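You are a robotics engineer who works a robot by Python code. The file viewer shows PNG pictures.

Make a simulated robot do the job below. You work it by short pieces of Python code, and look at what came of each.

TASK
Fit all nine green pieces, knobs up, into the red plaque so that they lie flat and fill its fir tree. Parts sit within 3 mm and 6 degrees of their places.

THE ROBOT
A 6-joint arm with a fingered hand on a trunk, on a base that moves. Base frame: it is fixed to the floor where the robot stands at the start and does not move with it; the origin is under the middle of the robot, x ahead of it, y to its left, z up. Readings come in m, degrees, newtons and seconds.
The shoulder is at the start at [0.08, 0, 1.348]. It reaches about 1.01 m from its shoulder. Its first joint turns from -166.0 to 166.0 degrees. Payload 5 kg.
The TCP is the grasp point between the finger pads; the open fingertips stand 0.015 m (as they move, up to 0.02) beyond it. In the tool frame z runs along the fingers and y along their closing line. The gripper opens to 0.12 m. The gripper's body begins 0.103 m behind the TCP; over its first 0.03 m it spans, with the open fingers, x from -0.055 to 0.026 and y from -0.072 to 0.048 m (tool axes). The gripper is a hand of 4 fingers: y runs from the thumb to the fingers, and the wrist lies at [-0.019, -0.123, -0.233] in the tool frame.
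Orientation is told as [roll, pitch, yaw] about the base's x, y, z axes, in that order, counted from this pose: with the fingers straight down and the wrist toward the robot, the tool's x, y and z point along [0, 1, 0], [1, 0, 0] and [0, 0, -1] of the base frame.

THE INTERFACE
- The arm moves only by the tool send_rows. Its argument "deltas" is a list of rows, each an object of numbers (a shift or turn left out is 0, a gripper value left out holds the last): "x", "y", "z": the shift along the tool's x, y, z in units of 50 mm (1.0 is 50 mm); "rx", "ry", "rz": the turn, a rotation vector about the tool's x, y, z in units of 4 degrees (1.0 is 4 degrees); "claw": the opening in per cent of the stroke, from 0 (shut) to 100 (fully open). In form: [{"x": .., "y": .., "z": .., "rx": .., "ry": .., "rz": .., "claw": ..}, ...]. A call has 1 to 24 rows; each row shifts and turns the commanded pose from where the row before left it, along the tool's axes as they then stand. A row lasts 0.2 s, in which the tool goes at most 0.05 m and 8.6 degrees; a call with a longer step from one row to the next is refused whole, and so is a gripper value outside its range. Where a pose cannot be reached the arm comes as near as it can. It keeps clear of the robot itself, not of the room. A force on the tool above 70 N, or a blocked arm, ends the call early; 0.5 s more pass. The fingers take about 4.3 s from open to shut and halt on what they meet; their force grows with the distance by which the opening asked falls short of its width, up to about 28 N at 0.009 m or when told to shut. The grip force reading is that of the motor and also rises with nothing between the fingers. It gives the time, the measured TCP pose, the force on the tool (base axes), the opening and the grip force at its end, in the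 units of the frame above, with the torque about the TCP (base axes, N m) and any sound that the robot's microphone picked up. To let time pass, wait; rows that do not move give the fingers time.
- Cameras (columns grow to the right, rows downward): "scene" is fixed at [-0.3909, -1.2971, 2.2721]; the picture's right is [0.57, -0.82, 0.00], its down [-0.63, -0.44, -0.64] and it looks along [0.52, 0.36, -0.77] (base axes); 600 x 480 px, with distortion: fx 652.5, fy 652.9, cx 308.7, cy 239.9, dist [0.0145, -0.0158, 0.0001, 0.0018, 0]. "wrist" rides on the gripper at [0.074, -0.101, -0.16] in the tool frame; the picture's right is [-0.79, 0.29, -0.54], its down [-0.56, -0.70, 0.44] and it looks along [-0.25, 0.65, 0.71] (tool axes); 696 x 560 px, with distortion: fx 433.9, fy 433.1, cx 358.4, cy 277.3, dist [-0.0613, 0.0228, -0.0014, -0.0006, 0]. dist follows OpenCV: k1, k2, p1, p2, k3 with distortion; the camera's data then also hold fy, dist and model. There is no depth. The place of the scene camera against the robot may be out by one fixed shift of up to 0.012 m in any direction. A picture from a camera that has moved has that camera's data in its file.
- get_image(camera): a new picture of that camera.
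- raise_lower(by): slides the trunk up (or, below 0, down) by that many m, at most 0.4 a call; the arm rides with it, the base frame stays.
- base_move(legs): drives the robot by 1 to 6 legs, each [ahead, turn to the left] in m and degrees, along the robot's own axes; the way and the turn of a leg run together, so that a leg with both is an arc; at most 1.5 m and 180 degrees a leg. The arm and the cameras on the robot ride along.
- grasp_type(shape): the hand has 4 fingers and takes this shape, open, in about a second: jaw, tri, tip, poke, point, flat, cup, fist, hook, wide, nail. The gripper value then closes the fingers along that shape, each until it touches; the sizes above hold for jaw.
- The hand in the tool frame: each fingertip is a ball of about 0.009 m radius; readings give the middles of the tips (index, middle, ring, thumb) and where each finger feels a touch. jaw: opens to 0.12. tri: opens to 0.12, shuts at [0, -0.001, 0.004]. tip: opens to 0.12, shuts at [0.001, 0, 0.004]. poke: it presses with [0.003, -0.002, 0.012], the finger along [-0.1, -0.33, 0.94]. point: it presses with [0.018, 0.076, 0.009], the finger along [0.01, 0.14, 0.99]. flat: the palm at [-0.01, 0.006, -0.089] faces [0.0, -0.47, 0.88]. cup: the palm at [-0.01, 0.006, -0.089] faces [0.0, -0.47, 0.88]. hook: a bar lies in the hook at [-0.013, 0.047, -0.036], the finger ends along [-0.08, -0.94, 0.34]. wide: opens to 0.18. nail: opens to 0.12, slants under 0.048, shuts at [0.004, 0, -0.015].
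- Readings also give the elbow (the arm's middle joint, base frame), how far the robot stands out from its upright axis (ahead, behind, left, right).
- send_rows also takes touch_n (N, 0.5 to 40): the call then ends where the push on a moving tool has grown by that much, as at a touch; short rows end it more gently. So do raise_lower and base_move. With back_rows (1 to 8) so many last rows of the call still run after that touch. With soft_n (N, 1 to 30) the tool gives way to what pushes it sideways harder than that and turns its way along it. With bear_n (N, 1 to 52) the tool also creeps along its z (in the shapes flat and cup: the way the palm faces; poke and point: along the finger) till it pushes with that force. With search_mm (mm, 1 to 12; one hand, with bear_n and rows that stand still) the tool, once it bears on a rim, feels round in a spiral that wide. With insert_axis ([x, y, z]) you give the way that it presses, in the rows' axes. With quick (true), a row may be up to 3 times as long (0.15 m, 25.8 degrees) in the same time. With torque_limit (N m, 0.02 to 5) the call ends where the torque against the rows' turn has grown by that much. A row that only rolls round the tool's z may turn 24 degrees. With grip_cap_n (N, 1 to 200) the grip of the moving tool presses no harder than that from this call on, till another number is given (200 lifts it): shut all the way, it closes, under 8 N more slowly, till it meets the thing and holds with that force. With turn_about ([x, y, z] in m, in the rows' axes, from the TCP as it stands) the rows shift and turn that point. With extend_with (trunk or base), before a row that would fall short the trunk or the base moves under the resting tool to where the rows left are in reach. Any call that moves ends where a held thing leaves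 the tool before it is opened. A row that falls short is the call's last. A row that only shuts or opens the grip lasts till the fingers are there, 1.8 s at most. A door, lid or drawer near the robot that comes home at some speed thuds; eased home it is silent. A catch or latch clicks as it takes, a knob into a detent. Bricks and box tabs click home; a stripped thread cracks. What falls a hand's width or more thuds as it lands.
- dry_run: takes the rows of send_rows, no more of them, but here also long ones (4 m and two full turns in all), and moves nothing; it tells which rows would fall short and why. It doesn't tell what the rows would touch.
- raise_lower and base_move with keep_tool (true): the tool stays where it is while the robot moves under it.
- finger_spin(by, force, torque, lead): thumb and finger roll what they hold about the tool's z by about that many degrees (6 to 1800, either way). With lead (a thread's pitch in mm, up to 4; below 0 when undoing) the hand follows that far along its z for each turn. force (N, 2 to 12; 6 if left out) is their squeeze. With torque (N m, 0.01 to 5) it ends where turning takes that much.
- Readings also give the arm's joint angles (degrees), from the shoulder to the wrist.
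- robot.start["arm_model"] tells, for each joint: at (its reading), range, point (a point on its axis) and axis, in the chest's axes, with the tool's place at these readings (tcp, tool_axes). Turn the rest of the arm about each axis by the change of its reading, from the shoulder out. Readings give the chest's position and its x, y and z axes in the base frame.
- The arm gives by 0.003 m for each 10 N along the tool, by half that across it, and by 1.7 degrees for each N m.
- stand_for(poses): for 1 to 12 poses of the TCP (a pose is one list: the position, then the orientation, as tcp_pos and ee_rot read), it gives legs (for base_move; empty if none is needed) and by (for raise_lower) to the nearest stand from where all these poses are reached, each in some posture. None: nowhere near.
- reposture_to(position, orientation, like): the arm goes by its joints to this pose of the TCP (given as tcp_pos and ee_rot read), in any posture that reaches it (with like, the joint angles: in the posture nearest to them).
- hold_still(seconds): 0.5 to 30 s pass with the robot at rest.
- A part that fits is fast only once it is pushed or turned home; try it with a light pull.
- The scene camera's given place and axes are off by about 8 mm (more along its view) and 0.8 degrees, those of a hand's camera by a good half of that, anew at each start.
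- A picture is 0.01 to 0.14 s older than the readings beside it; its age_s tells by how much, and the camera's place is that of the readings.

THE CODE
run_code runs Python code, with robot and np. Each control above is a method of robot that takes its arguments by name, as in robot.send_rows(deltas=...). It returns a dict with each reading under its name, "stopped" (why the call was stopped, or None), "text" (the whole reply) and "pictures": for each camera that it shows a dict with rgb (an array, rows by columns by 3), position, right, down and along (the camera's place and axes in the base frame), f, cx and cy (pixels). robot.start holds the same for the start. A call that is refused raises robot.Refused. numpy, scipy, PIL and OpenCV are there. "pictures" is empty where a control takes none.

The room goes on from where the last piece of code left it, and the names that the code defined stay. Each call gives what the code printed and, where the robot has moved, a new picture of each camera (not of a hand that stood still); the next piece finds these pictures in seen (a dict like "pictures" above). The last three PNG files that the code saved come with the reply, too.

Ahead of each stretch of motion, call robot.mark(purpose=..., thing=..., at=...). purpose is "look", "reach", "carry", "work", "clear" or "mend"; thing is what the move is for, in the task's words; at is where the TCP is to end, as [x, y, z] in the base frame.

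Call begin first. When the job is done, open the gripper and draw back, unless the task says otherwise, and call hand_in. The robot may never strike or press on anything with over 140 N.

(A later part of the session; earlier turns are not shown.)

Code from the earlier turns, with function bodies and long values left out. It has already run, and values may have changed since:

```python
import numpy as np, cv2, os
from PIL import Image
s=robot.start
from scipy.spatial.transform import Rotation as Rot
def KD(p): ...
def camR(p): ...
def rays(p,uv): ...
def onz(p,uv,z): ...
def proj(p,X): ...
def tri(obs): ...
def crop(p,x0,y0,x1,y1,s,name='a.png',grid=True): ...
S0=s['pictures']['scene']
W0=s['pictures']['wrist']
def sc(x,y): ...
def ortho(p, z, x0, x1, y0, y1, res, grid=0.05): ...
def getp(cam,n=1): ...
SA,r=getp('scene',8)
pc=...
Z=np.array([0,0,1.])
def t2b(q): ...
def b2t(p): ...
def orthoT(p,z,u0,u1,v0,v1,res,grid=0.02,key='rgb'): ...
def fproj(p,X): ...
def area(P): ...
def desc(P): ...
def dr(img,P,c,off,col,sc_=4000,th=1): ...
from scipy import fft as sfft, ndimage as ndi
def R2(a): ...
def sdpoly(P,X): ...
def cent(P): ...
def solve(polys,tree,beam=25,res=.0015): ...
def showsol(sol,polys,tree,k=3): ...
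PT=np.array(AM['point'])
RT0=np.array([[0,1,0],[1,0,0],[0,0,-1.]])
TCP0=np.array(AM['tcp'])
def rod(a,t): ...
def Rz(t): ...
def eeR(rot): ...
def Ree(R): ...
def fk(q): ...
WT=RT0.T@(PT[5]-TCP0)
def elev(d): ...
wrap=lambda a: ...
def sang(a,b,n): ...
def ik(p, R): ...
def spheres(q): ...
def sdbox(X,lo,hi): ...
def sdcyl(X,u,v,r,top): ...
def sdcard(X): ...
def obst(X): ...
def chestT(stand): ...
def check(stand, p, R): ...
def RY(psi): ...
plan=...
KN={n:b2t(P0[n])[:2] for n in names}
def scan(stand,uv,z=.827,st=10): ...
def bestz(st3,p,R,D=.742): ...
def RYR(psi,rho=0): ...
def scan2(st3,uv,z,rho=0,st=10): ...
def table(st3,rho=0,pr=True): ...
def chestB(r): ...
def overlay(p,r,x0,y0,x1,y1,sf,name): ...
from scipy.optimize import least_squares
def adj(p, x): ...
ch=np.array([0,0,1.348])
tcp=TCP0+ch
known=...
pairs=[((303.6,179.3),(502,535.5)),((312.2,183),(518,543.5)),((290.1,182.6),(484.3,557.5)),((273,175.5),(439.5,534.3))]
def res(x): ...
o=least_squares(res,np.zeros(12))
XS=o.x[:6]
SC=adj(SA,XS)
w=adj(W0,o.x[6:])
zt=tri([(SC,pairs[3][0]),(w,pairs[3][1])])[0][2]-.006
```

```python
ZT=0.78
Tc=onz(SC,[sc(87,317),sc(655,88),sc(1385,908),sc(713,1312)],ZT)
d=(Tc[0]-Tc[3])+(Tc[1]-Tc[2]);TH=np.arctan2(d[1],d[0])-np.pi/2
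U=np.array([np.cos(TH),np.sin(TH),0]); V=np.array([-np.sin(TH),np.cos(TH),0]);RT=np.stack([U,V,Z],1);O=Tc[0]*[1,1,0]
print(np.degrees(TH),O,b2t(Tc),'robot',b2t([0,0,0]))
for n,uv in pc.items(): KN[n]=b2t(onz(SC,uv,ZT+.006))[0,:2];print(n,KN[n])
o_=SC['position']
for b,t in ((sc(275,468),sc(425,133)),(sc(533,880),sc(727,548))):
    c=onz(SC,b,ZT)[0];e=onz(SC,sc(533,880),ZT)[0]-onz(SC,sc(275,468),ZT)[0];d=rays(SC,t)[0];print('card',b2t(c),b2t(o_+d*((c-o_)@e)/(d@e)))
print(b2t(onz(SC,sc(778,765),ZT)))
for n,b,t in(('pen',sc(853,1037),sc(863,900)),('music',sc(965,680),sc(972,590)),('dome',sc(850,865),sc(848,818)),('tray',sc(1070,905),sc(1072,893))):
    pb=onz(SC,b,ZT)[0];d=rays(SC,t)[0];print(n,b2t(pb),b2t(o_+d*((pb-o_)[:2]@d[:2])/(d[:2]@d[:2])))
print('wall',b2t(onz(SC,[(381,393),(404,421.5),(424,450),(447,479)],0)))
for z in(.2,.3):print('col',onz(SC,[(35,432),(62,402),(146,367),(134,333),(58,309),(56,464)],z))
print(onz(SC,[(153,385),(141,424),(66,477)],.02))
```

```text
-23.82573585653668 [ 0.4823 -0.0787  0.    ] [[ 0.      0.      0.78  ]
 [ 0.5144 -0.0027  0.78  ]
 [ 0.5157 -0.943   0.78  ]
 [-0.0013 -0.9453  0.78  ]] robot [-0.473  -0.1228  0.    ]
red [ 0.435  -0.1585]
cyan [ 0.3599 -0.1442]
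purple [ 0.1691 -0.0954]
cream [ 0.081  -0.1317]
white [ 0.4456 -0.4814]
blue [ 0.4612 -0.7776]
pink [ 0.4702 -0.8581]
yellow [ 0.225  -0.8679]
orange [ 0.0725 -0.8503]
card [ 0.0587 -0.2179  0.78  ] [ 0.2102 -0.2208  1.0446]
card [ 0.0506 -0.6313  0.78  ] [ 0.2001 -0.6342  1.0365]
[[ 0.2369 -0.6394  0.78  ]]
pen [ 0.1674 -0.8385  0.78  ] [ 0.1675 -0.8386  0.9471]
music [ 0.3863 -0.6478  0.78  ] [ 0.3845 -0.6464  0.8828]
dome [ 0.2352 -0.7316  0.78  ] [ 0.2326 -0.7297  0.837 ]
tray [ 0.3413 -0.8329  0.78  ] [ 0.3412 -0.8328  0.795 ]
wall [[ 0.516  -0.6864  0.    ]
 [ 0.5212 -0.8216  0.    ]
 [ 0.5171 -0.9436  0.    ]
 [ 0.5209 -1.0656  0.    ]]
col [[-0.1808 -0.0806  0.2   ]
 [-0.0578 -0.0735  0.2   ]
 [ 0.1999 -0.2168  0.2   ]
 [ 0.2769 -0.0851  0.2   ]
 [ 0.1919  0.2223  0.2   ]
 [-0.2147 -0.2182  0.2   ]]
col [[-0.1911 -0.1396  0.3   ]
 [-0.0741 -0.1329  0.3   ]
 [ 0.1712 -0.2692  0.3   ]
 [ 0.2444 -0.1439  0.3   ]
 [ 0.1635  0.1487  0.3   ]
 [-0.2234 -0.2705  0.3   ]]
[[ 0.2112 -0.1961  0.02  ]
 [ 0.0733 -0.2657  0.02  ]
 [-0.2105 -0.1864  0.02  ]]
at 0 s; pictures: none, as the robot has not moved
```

```python
import pickle
from scipy.interpolate import PchipInterpolator
from scipy.spatial.transform import Slerp
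CARD=np.array([[.052,.775],[.24,.775],[.24,.79],[.213,.84],[.213,1.045],[.203,1.045]]);CARDV=[-.638,-.218];WALL=.532
def obst(X):
    return dict(card=sdcard(X),wall=WALL-X[:,0],pen=np.minimum(sdcyl(X,.168,-.838,.02,ZT+.125),sdcyl(X,.168,-.838,.013,ZT+.17)),music=np.minimum(sdcyl(X,.385,-.647,.062,ZT+.055),sdcyl(X,.385,-.647,.033,ZT+.105)),dome=sdcyl(X,.235,-.732,.036,ZT+.065),tray=sdcyl(X,.34,-.833,.06,ZT+.03))
LOG=[];last=s
def keep(r):
    global last
    last=r;LOG.append({k:v for k,v in r.items() if k!='pictures'});return r
def cur(): return np.array(last['tcp_pos']),eeR(last['ee_rot'])
def rows_from(poses,claws=None):
    rows=[]
    for i in range(1,len(poses)):
        (p0,R0),(p1,R1)=poses[i-1],poses[i];d=R0.T@(p1-p0)/.05;w=np.degrees(Rot.from_matrix(R0.T@R1).as_rotvec())/4
        row=dict(x=d[0],y=d[1],z=d[2],rx=w[0],ry=w[1],rz=w[2])
        if claws is not None: row['claw']=claws
        rows.append({k:float(v) for k,v in row.items()})
    return rows
def timed(f,vmax=.04,wmax=8.0,nmin=2,ramp=2.0):
    ss=np.linspace(0,1,400);P=[f(x) for x in ss]
    c=np.array([0]+[max(np.linalg.norm(P[i][0]-P[i-1][0])/vmax,np.degrees(Rot.from_matrix(P[i-1][1].T@P[i][1]).magnitude())/wmax)+1e-9 for i in range(1,400)]).cumsum()
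    n=nmin
    while True:
        k=np.arange(n);v=np.minimum(1,np.minimum(k+.7,n-1-k+.6)/ramp)
        if v.sum()>=c[-1]:break
        n+=1
    t=np.r_[0,v.cumsum()]/v.sum()*c[-1];return [f(x) for x in np.interp(t,c,ss)]
def line(p1,R1,p0=None,R0=None,**k):
    if p0 is None:p0,R0=cur()
    sl=Slerp([0,1],Rot.from_matrix([R0,R1]));return timed(lambda x:(p0+(np.array(p1)-p0)*x,sl(x).as_matrix()),**k)
def show(r=None):
    r=r or last;p=b2t(r['tcp_pos']);R=RT.T@eeR(r['ee_rot'])
    print('t',r['t'],'stop',r['stopped'],'T',p,Ree(R).round(1),'F',r['contact_force'],'w',r['width'],'g',r['gripper_force'],'q',r['joint angles'],'chest',r['chest position'][2])
rows=rows_from(line([.50,.13,1.13-.15],eeR([0,0,-30])),claws=30)
print(len(rows),robot.dry_run(deltas=rows)['text'])
def drive(legs,st):
    u,v,h=st;h=np.radians(h);out=[]
    for a,t in legs:
        for i in range(40):
            h+=np.radians(t)/80;u+=a/40*np.cos(h);v+=a/40*np.sin(h);h+=np.radians(t)/80;out.append((u,v,np.degrees(h)))
    return np.array(out)
legs=[[0,-84.3],[.30,0],[.15,60.5]]
D=drive(legs,(-.473,-.1228,23.83));print(D[-1],min(np.hypot(D[:,0]-.035,D[:,1]+.065)))
m=[]
for u,v,h in D:
    c,Rc=chestT((u,v,h,1.498));m.append(check((u,v,h,1.498),c+Rc@[.5,.13,1.13-1.498],Rc@eeR([0,0,-30]))[1])
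print(min(m))
```

```text
10 would fall short: row 8, 10 (row 8: joint 5 at its end (1 is at the shoulder); short by 0.026 m and 3.0 degrees; the last pose is in reach with the trunk moved by 0.05 m; with extend_with the robot looks for a place from which the rows are in reach)
fingertips at the last pose, as now bent (base frame): [[0.562, 0.102, 0.976], [0.552, 0.083, 0.975], [0.541, 0.064, 0.98], [0.439, 0.164, 0.977]]
[-0.2015 -0.4559  0.03  ] 0.45682751836796687
0.07201443772167039
at 0 s; pictures: scene, wrist
```

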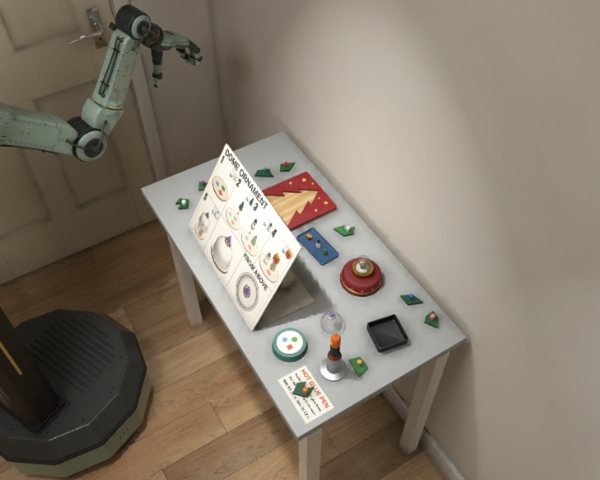

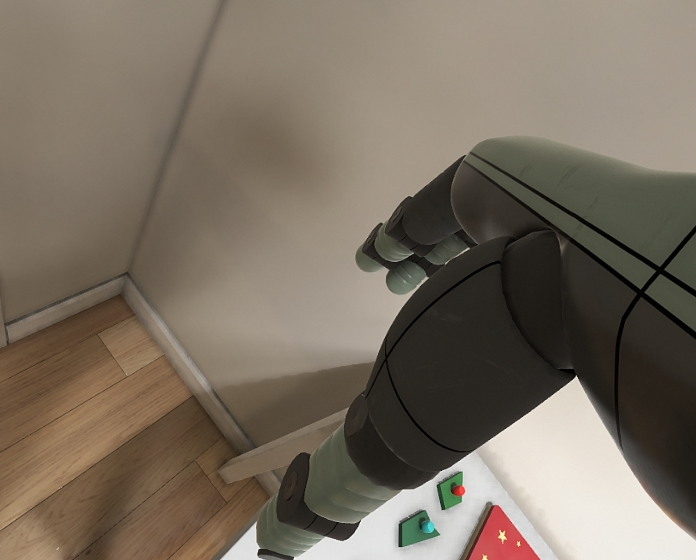

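```python
for x,y,z,yaw in((.5,.13,1.11,-30),(.54,.15,1.11,-30),(.55,.17,1.11,-20)):
    q=ik(np.array([x,y,z-1.538]),eeR([0,0,yaw]));m=[]
    for u,v,h in D:
        c,Rc=chestT((u,v,h,1.538));m.append(check((u,v,h,1.538),c+Rc@[x,y,z-1.538],Rc@eeR([0,0,yaw]))[1:3])
    print(np.degrees(q),min(m))
legs=[[0,-86],[.315,0],[.15,62.2]]
D=drive(legs,(-.473,-.1228,23.83));print(D[-1])
```

```text
[ -29.8779    5.5256    0.      128.0826  -33.5053 -109.3996   41.5971] (np.float64(0.052017474604009975), 'card')
[ -29.5045   10.9941    0.      120.6972  -32.9771 -107.6458   42.4629] (np.float64(0.0520485503390975), 'card')
[ -29.1146   11.3669    0.      120.1686  -27.9164 -103.5731   35.5977] (np.float64(0.0527891236334601), 'card')
[-0.2037 -0.475   0.03  ]
at 0 s; pictures: none, as the robot has not moved
```

```python
robot.mark(purpose='reach',thing='green piece with the cyan knob',at=[.53,.15,1.115])
show(keep(robot.raise_lower(by=.19,keep_tool=True)))
show(keep(robot.grasp_type(shape='tip')));print(last['text'])
rows=rows_from(line([.53,.15,1.115],eeR([0,0,-30])),claws=25)
t=robot.dry_run(deltas=rows)['text'];print(t)
if 'would fall short' not in t:
    show(keep(robot.send_rows(deltas=rows)));print(last['text'],last['pictures'].keys())
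```

```text
t 3.4 stop None T [0.2062 0.0976 1.0839] [ 0.1  0.1 23.8] F [1.0, -0.5, -0.1] w 0.1199 g 0.0 q [10.3, 24.2, 0.0, 95.5, 6.2, -83.3, -9.0] chest 1.5373
t 4.3 stop None T [0.2063 0.0977 1.0838] [ 0.1  0.  23.8] F [0.5, 0.2, -0.1] w 0.1128 g 0.0 q [10.3, 24.2, 0.0, 95.7, 6.2, -83.4, -9.0] chest 1.5372
t: 4.3
tcp_pos: [0.7105, -0.0727, 1.0838]
ee_rot: [0.1, 0.0, 0.0]
contact_force: [0.5, 0.2, -0.1]
torque: [0.02, -0.02, 0.01]
width: 0.1128
gripper_force: 0.0
shape: tip
fingertips: [[0.0004, 0.0675, 0.0028], [-0.0118, -0.0041, -0.0492], [-0.0322, -0.0084, -0.0617], [-0.0003, -0.0704, 0.0026]]
joint angles: [10.3, 24.2, 0.0, 95.7, 6.2, -83.4, -9.0]
elbow: [0.2792, -0.0361, 1.1804]
trunk travel left (down, up): [-0.817, 0.023]
robot x, y, heading: [-0.0015, -0.0002, -0.0]
stands out: [0.79, 0.296, 0.338, 0.338]
chest position: [0.0002, 0.0002, 1.5372]
chest axes: [[1.0, 0.0, 0.0], [0.0, 1.0, 0.0], [0.0, 0.0, 1.0]]
every row is in reach
fingertips at the last pose, as now bent (base frame): [[0.59, 0.117, 1.112], [0.521, 0.142, 1.17], [0.507, 0.125, 1.18], [0.47, 0.185, 1.113]]
t 7.0 stop None T [-0.0498  0.2279  1.1151] [ 0.2 -0.3 -6.2] F [-0.1, 0.8, 0.0] w 0.0292 g 0.1 q [-30.4, 10.2, 0.0, 122.9, -33.7, -108.8, 42.3] chest 1.5372
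t: 7.0
tcp_pos: [0.5288, 0.1499, 1.1151]
ee_rot: [0.2, -0.3, -30.0]
contact_force: [-0.1, 0.8, 0.0]
torque: [0.0, 0.0, 0.01]
width: 0.0292
gripper_force: 0.1
shape: tip
fingertips: [[0.002, 0.0189, 0.0039], [-0.0116, -0.0035, -0.057], [-0.0322, -0.0081, -0.0659], [0.0009, -0.023, 0.0028]]
joint angles: [-30.4, 10.2, 0.0, 122.9, -33.7, -108.8, 42.3]
elbow: [0.1733, 0.0569, 1.1403]
joints allow a turn about the tool's z of: [10.0, -110.0]
trunk travel left (down, up): [-0.817, 0.023]
robot x, y, heading: [-0.0015, -0.0002, -0.0]
stands out: [0.583, 0.296, 0.338, 0.338]
chest position: [0.0, 0.0001, 1.5372]
chest axes: [[1.0, -0.0001, 0.0001], [0.0001, 1.0, 0.0001], [-0.0001, -0.0001, 1.0]] dict_keys([])
at 7 s; pictures: scene, wrist
```

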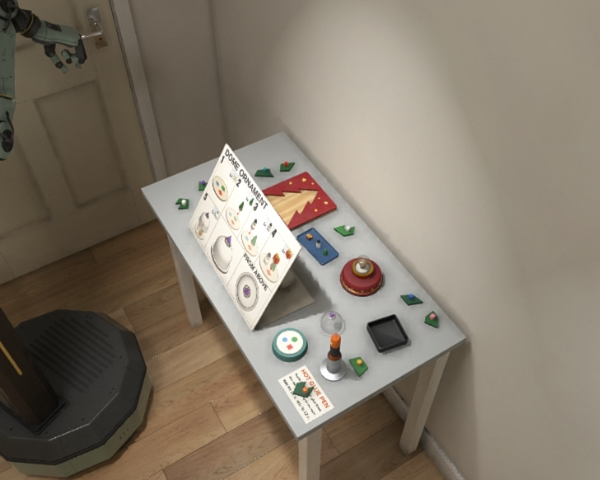

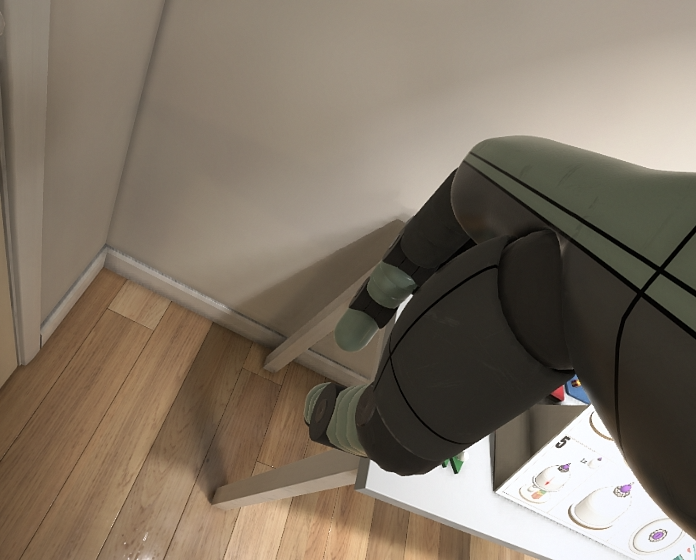

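```python
VIEWS=[]
def snap(tag,n=3,scene=False):
    p,_=getp('wrist',n);p['tag']=tag;p['r']={k:v for k,v in last.items() if k!='pictures'};del p['f32']
    if scene: p['scene']=getp('scene',2)[0]['rgb']
    VIEWS.append(p);pickle.dump(p,open('view%03d.pkl'%(len(VIEWS)-1),'wb'));return p
snap('pre',scene=True)
robot.mark(purpose='reach',thing='green piece with the cyan knob',at=[float(x) for x in t2b([.326,-.325,1.115])])
show(keep(robot.base_move(legs=legs)));print(last['text'])
p=snap('stand',scene=True)
```

```text
t 16.7 stop None T [ 0.326  -0.2931  1.1141] [  0.1  -0.1 -28.3] F [0.5, 0.0, 0.4] w 0.0297 g 0.1 q [-30.3, 10.3, 0.0, 122.8, -33.5, -108.9, 42.2] chest 1.5372
t: 16.7
tcp_pos: [0.6621, -0.4785, 1.1141]
ee_rot: [0.1, -0.1, -52.1]
contact_force: [0.5, 0.0, 0.4]
torque: [0.02, -0.02, 0.01]
width: 0.0297
gripper_force: 0.1
shape: tip
fingertips: [[0.0009, 0.0248, 0.0048], [-0.0114, -0.0046, -0.055], [-0.0333, -0.0081, -0.0653], [0.0, -0.025, 0.0022]]
joint angles: [-30.3, 10.3, 0.0, 122.8, -33.5, -108.9, 42.2]
elbow: [0.2981, -0.4321, 1.1405]
trunk travel left (down, up): [-0.816, 0.024]
robot x, y, heading: [0.1147, -0.4185, -22.1]
stands out: [0.585, 0.296, 0.338, 0.338]
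chest position: [0.1142, -0.4181, 1.5372]
chest axes: [[0.926, -0.3775, -0.0003], [0.3775, 0.926, 0.0], [0.0003, -0.0001, 1.0]]
at 17 s; pictures: scene, wrist
```

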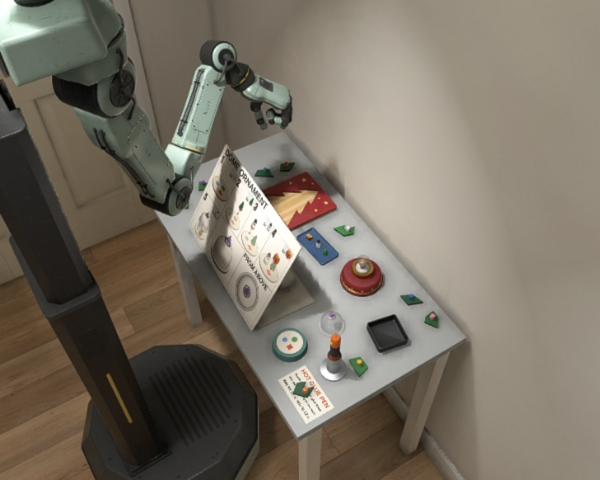

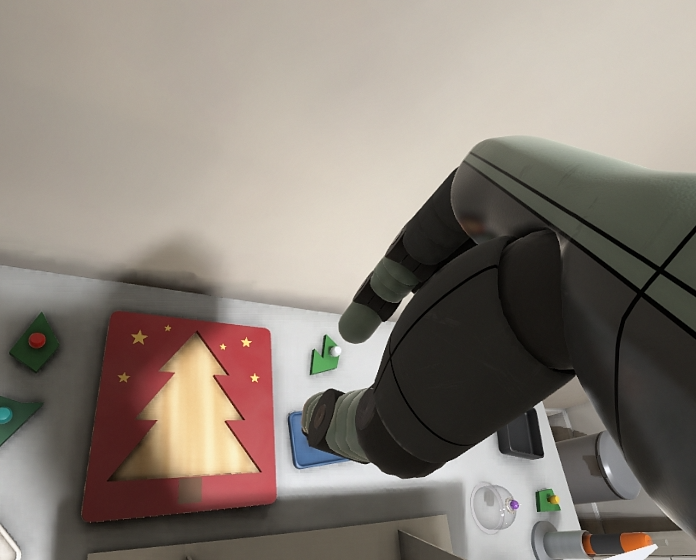

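```python
W1=VIEWS[1]
crop(W1,0,290,360,560,4,'a.png')
Image.fromarray(orthoT(W1,.795,.22,.52,-.54,-.10,.0003)).save('b.png')
overlay(adj(dict(SA,rgb=W1['scene']),XS),last,100,20,330,240,5,'c.png')
for v in VIEWS+[dict(W0,r=s)]:
    R=eeR(v['r']['ee_rot']);print(R.T@(v['position']-v['r']['tcp_pos']),Rot.from_matrix(R.T@camR(v)).as_rotvec(degrees=True))
    c,Rc=chestB(v['r']);pp,RR,_=fk(np.radians(v['r']['joint angles']));print('  fk',c+Rc@pp-v['r']['tcp_pos'],Ree(Rc@RR)-v['r']['ee_rot'])
print(b2t(last['chest position']))
```

```text
[ 0.073  -0.1014 -0.16  ] [-34.7892  48.0611 140.514 ]
  fk [0.0009 0.0005 0.0002] [ 0.0407 -0.0169  0.0631]
[ 0.0734 -0.1013 -0.1595] [-34.6681  47.9779 140.5309]
  fk [-0.0006 -0.0002  0.0007] [0.082  0.0008 0.0658]
[ 0.0733 -0.1015 -0.1589] [-35.0014  48.1305 140.5174]
  fk [-0.0013  0.0003  0.0007] [-0.1295 -0.0216  0.0102]
[-0.1996 -0.4592  1.5372]
at 17 s; pictures: a.png, b.png, c.png
```

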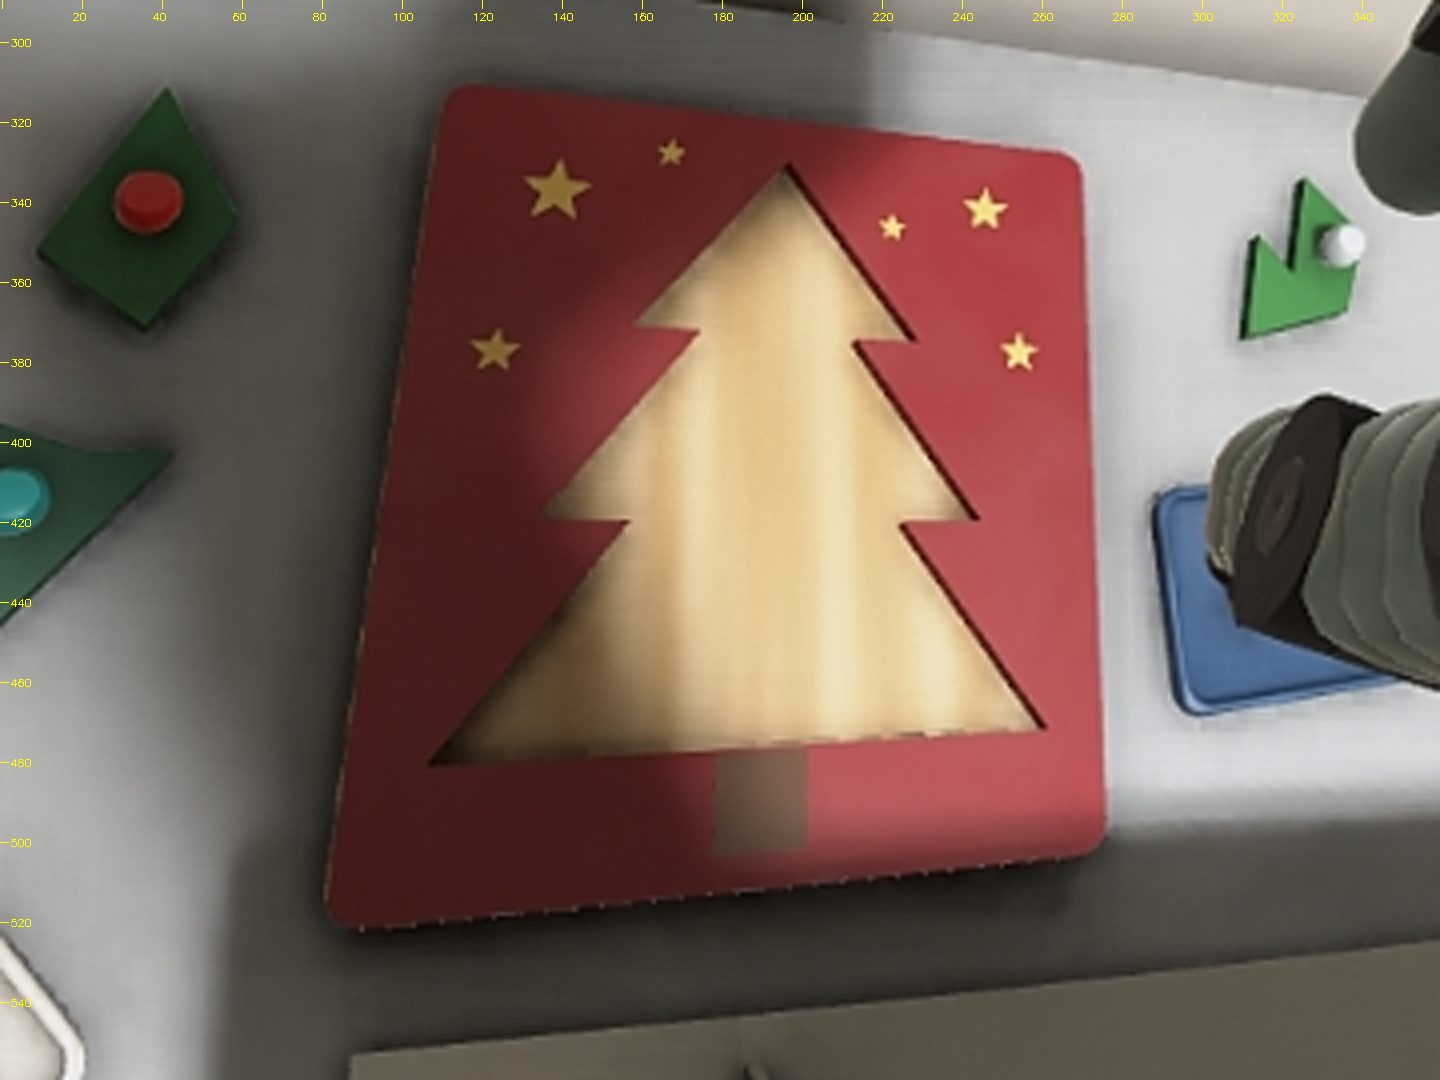

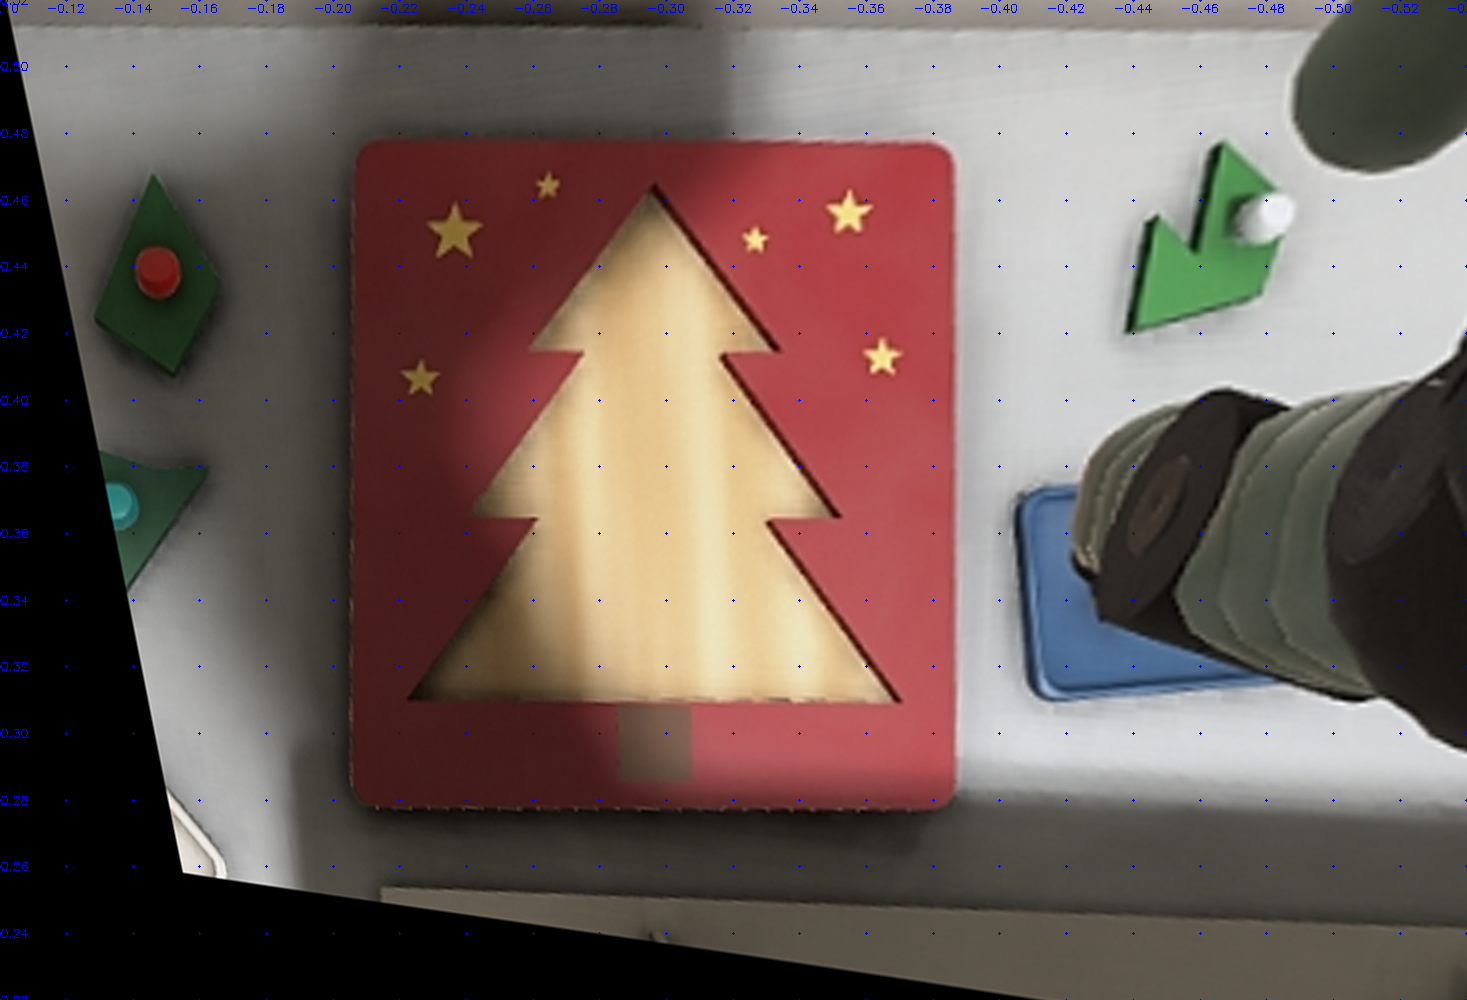

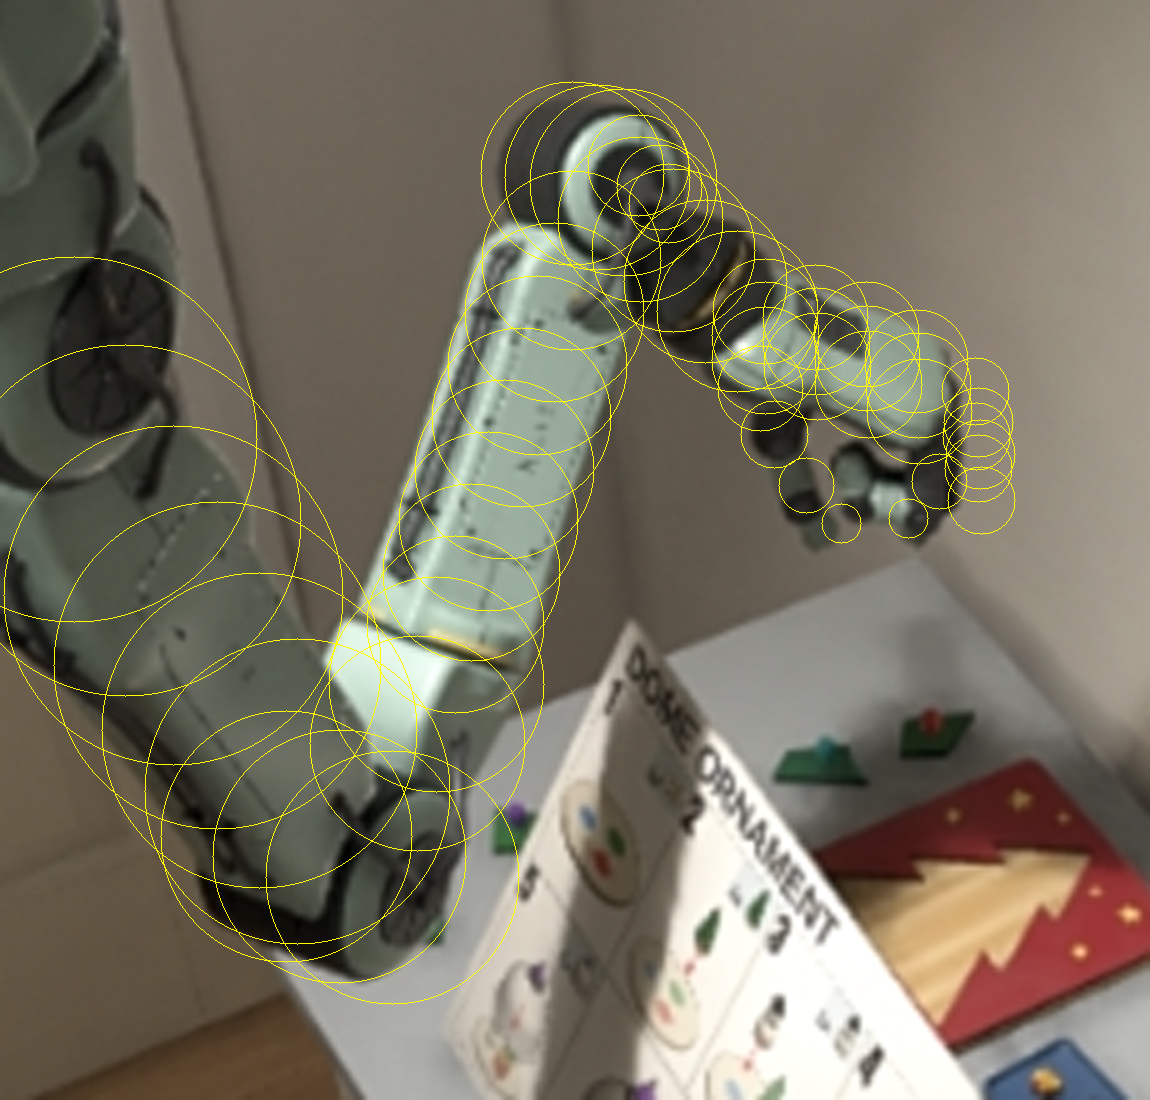

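```python
# everything below in table frame
def camT(v,xw=None,xv=None):
    R=RT.T@camR(v);t=b2t(v['position'])
    xw=XW if xw is None else xw
    t=t+R@xw[3:6];R=R@Rot.from_rotvec(xw[:3]).as_matrix()
    xv=v.get('xv',np.zeros(6)) if xv is None else xv
    c=b2t(v['r']['tcp_pos']);Rv=Rot.from_rotvec(xv[:3]).as_matrix()
    return Rv@R,c+Rv@(t-c)+xv[3:6]
KW=(433.9,433.1,358.4,277.3,np.array(W0['dist']))
def pj(cam,X):
    c=(np.asarray(X,float).reshape(-1,3)-cam[1])@cam[0];zz=np.maximum(c[:,2],1e-6);x=c[:,0]/zz;y=c[:,1]/zz;r2=np.minimum(x*x+y*y,1.6)
    k1,k2,p1,p2,k3=KW[4];g=1+k1*r2+k2*r2*r2
    return np.stack([KW[0]*(x*g+2*p1*x*y+p2*(r2+2*x*x))+KW[2],KW[1]*(y*g+p1*(r2+2*y*y)+2*p2*x*y)+KW[3]],1)
def unpj(cam,uv,z):
    K,D=KD(W0);n=cv2.undistortPointsIter(np.array(uv,float).reshape(-1,1,2),K,D,None,None,(3,50,1e-10)).reshape(-1,2);d=np.c_[n,np.ones(len(n))]@cam[0].T
    return cam[1]+d*((z-cam[1][2])/d[:,2])[:,None]
XW=np.zeros(6)
HM={}
def mkmask(*polys,dil=3):
    m=np.zeros((560,696),np.uint8)
    for p in polys: cv2.fillPoly(m,[np.array(p,np.int32)],1)
    m=cv2.dilate(m,np.ones((2*dil+1,)*2,np.uint8));m[:4]=1;m[-4:]=1;m[:,:4]=1;m[:,-4:]=1;return m
PALM=[(696,168),(520,132),(470,142),(448,190),(470,245),(420,285),(392,330),(375,385),(355,425),(370,462),(405,480),(440,470),(575,378),(620,460),(696,545)]
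HM['25']=mkmask(PALM,[(455,165),(385,250),(345,315),(335,335),(350,354),(375,340),(400,310),(470,250)],[(380,385),(330,380),(303,400),(300,430),(312,447),(372,464)])
def tree_local(g):
    top,y1,y2,y3,a1,b1,a2,b2,a3=g[:9];h=[(y1,a1),(y1,b1),(y2,a2),(y2,b2),(y3,a3)]
    return np.array([(top,0)]+h+[(u,-w) for u,w in h[::-1]])
def place(P,pose): return np.asarray(P)@R2(pose[2]).T+pose[:2]
def up(P,z): return np.c_[P,np.full(len(P),z)]
PL=dict(pose=np.array([.3775,-.2965,0.]),z=.795,dp=.005,g=np.array([.0875,.037,-.013,-.068,.038,.0205,.056,.035,.074,.1,.0905]),
 stars=np.array([[.45,-.2365],[.464,-.2645],[.406,-.226],[.448,-.3267],[.456,-.355],[.4125,-.3648]])-[.3775,-.2965])
def rect(g): return np.array([[g[9],g[10]],[-g[9],g[10]],[-g[9],-g[10]],[g[9],-g[10]]])
def edge_search(v,uv,nrm,w=2.5,thr=4,feat=None):
    if 'lin' not in v: v['lin']=v['rgb'].astype(np.float32)
    ts=np.arange(-w-1,w+1.01,.25);tan=np.c_[-nrm[:,1],nrm[:,0]];pr=0
    for o in(-.7,0,.7):
        Q=(uv[:,None]+nrm[:,None]*ts[None,:,None]+tan[:,None]*o).astype(np.float32);pr=pr+cv2.remap(v['lin'],Q[...,0],Q[...,1],cv2.INTER_LINEAR)/3
    gr=ndi.gaussian_filter1d(pr,2.2,axis=1,order=1,mode='nearest')*4
    g=np.linalg.norm(gr,axis=2) if feat is None else gr@feat
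    i=g[:,4:-4].argmax(1)+4;k=np.arange(len(i));a,b,c=g[k,i-1],g[k,i],g[k,i+1]
    ok=(b>=a)&(b>=c)&(b>thr);off=ts[i]+.25*.5*(a-c)/(a-2*b+c-1e-9)
    x=np.clip(np.round(uv[:,0]).astype(int),0,695);y=np.clip(np.round(uv[:,1]).astype(int),0,559);ok&=v['mask'][y,x]==0
    return uv+nrm*np.where(ok,off,0)[:,None],ok,b
def samples(P,cam,ztop,zbot,hole=False,step=.0015,trim=.002,both=3.5):
    # returns edge idx, t, level(0 top/1 bottom)
    out=[]
    for i in range(len(P)):
        a,b=P[i],P[(i+1)%len(P)];L=np.linalg.norm(b-a);e=(b-a)/L;n=np.array([e[1],-e[0]])*(-1 if hole else 1);m=(a+b)/2
        if L<2*trim+.001: continue
        facing=(cam[1][:2]-m)@n>0;q=pj(cam,[[*m,ztop],[*m,zbot],[*(m+e*.001),ztop]]);tn=q[2]-q[0];tn/=np.linalg.norm(tn);wd=abs(tn[0]*(q[1]-q[0])[1]-tn[1]*(q[1]-q[0])[0])
        lv=[0] if not facing else ([0,1] if wd>both else [1])
        for l in lv:
            for t in np.linspace(trim/L,1-trim/L,max(2,int(L/step))): out.append((i,t,l))
    return np.array(out)
def spts(P,S,ztop,zbot):
    i=S[:,0].astype(int);A=P[i];B=P[(i+1)%len(P)];return np.c_[A+(B-A)*S[:,1:2],np.where(S[:,2]>0,zbot,ztop)],np.c_[(B-A)/np.linalg.norm(B-A,axis=1)[:,None],np.zeros(len(i))]
def meas(v,cam,X,E,w,**k):
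    uv=pj(cam,X);t=pj(cam,X+E*.0005)-uv;t/=np.linalg.norm(t,axis=1)[:,None]+1e-12;n=np.c_[-t[:,1],t[:,0]]
    m,ok,g=edge_search(v,uv,n,w,**k);return m,n,ok
def orthoV(v,z,u0,u1,v0,v1,res,cam=None):
    cam=cam or camT(v);H=int(round((u1-u0)/res));W=int(round((v1-v0)/res))
    X,Y=np.meshgrid(u1-(np.arange(H)+.5)*res,v1-(np.arange(W)+.5)*res,indexing='ij')
    uv=pj(cam,np.stack([X.ravel(),Y.ravel(),np.full(X.size,z)],1)).reshape(H,W,2).astype(np.float32)
    return cv2.remap(v['rgb'],uv[...,0],uv[...,1],cv2.INTER_CUBIC),X,Y,cv2.remap(v['mask'],uv[...,0],uv[...,1],cv2.INTER_NEAREST,borderValue=1)
SR=[.0105,.0055,.0075,.0055,.0085,.0075]
def find_stars(v,cam,extra=.001):
    out={}
    for k,c in enumerate(place(PL['stars'],PL['pose'])):
        good=True
        for ex in (extra,extra,.001):
            r=SR[k]+ex;o,X,Y,m=orthoV(v,PL['z'],c[0]-r,c[0]+r,c[1]-r,c[1]+r,.0002,cam);ins=np.hypot(X-c[0],Y-c[1])<r
            if m[ins].any(): good=False;break
            g=o[...,1].astype(float);bg=np.percentile(g[ins],30);fg=np.percentile(g[ins],97)
            if fg<bg*1.5+8: good=False;break
            wgt=np.clip((g-bg)/(fg-bg)-.25,0,.5)*ins;lab,nl=ndi.label(wgt>0);cs=ndi.center_of_mass(wgt,lab,range(1,nl+1));sz=ndi.sum(wgt,lab,range(1,nl+1))
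            j=np.argmax(sz/(1+(np.linalg.norm(np.array(cs)-len(g)/2,axis=1)/20)**2));wgt=wgt*(lab==j+1);c=np.array([(wgt*X).sum(),(wgt*Y).sum()])/wgt.sum()
        if good: out[k]=pj(cam,[*c,PL['z']])[0]
    return out
def meas_plaque(v,w=2.5,extra=.001,occ=None):
    cam=camT(v);M={'stars':find_stars(v,cam,extra)}
    for key,P,zb,hole,trim in(('tree',tree_local(PL['g']),PL['z']-PL['dp'],True,.005),('rect',rect(PL['g']),PL['z'],False,.01)):
        P=place(P,PL['pose']);S=samples(P,cam,PL['z'],zb,hole,step=.004,trim=trim)
        if key=='rect':
            S=samples(P,cam,PL['z'],PL['z']-PL['dp'],False,step=.005,trim=trim);S=S[S[:,2]==0]
        X,E=spts(P,S,PL['z'],zb);m,n,ok=meas(v,cam,X,E,w)
        if occ is not None: ok&=~occ(X,S,key)
        M[key]=(S[ok],m[ok],n[ok])
    v['M']=M;return M
def res_plaque(v,cam,pl):
    M=v['M'];r=[]
    if M['stars']:
        ks=list(M['stars']);r.append(((pj(cam,up(place(pl['stars'][ks],pl['pose']),pl['z']))-np.array([M['stars'][k] for k in ks]))/.2).ravel())
    for key,P in(('tree',tree_local(pl['g'])),('rect',rect(pl['g']))):
        S,m,n=M[key]
        if len(S): X,_=spts(place(P,pl['pose']),S,pl['z'],pl['z']-pl['dp']);r.append(((pj(cam,X)-m)*n).sum(1)/.6)
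    return np.concatenate(r) if r else np.zeros(0)
SV=np.r_[[np.radians(.08)]*3,[.0004]*3]
def calib(vs,pr=True):
    global XW
    def un(x): return x[:6],dict(pose=x[6:9],z=x[9],dp=x[10],g=x[11:22],stars=x[22:34].reshape(6,2)),x[34:].reshape(-1,6)
    def f(x):
        xw,pl,xv=un(x);r=[xw[:3]/.006,xw[3:]/.004,[(pl['z']-.796)/.004,(pl['dp']-.005)/.002],(xv/SV).ravel()]
        for v,e in zip(vs,xv):
            q=res_plaque(v,camT(v,xw,e),pl);r.append(q/(1+(q/1.2)**2)**.25)
        return np.concatenate(r)
    x0=np.r_[XW,PL['pose'],PL['z'],PL['dp'],PL['g'],PL['stars'].ravel(),np.concatenate([v.get('xv',np.zeros(6)) for v in vs])]
    o=least_squares(f,x0,x_scale=1e-3,max_nfev=25);XW,pl,xv=un(o.x.copy());PL.update(pl)
    for v,e in zip(vs,xv): v['xv']=e.copy()
    if pr:
        sd=np.sqrt(np.diag(np.linalg.inv(o.jac.T@o.jac)))
        print('cost',o.cost,len(o.fun),'XW',np.degrees(XW[:3]),XW[3:]*1000,'sd',np.degrees(sd[:3]),sd[3:6]*1000);print('pose',PL['pose'],'z',PL['z'],'sd',sd[6:10],'dp',PL['dp'],'g',PL['g'])
        for v in vs: print('  ',v['tag'],np.degrees(v['xv'][:3]).round(2),(v['xv'][3:]*1000).round(2),'med',np.median(np.abs(res_plaque(v,camT(v),PL))).round(2),len(v['M']['stars']))
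def draw(v,box,sf,items=(),pts=(),name='a.png',gain=1.0,ret=False):
    x0,y0,x1,y1=box;x0=max(0,x0);y0=max(0,y0);im=np.clip(255*(v['rgb'][y0:y1,x0:x1]/255.)**(1/gain),0,255).astype(np.uint8);im=cv2.resize(im,None,fx=sf,fy=sf,interpolation=cv2.INTER_CUBIC).copy();cam=camT(v)
    for X,col in items:
        X=np.asarray(X);Y=np.concatenate([np.linspace(X[i],X[(i+1)%len(X)],6) for i in range(len(X))]);q=(pj(cam,Y)-[x0,y0]+.5)*sf-.5;cv2.polylines(im,[np.round(np.clip(q,-2e4,2e4)*16).astype(np.int32)],False,col,1,cv2.LINE_AA,4)
    for m in pts:
        for q in (np.array(m).reshape(-1,2)-[x0,y0]+.5)*sf-.5: cv2.circle(im,(int(round(q[0])),int(round(q[1]))),2,(255,0,255),-1)
    if ret: return im
    Image.fromarray(im).save(name)
def plitems():
    T=place(tree_local(PL['g']),PL['pose']);return [(up(T,PL['z']),(0,255,255)),(up(place(rect(PL['g']),PL['pose']),PL['z']),(0,255,255))]
def plpts(v): return [v['M']['tree'][1],v['M']['rect'][1],list(v['M']['stars'].values())]
W1['mask']=HM['25']
for it in range(2): meas_plaque(W1);calib([W1],it==1)
draw(W1,(60,290,300,540),5,plitems(),plpts(W1),gain=1.3)
print([pj((RT.T@camR(v),b2t(v['position'])),b2t(np.array(v['r']['tcp_pos'])+np.array(v['r']['fingertips'])[[0,3]]@eeR(v['r']['ee_rot']).T)) for v in VIEWS])
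crop(W1,440,380,696,560,5,'b.png');crop(VIEWS[0],400,360,696,560,5,'c.png')
```

```text
cost 15.96324790516048 219 XW [ 0.0991  0.1998 -0.0494] [ 0.0023 -0.006   0.0003] sd [0.3207 0.2833 0.3345] [4. 4. 4.]
pose [ 0.4892 -0.298  -0.0015] z 0.7959976134125478 sd [0.1145 0.0051 0.0063 0.004 ] dp 0.004995102165795952 g [-0.0231 -0.0739 -0.1238 -0.1788  0.0383  0.0203  0.0565  0.0342  0.0747 -0.0107  0.0903]
   stand [-0.01 -0.   -0.  ] [ 0. -0.  0.] med 0.11 6
[array([[362.4192, 334.3431],
       [338.2169, 410.8083]]), array([[368.4367, 326.9359],
       [341.2416, 415.7731]])]
at 17 s; pictures: a.png, b.png, c.png
```

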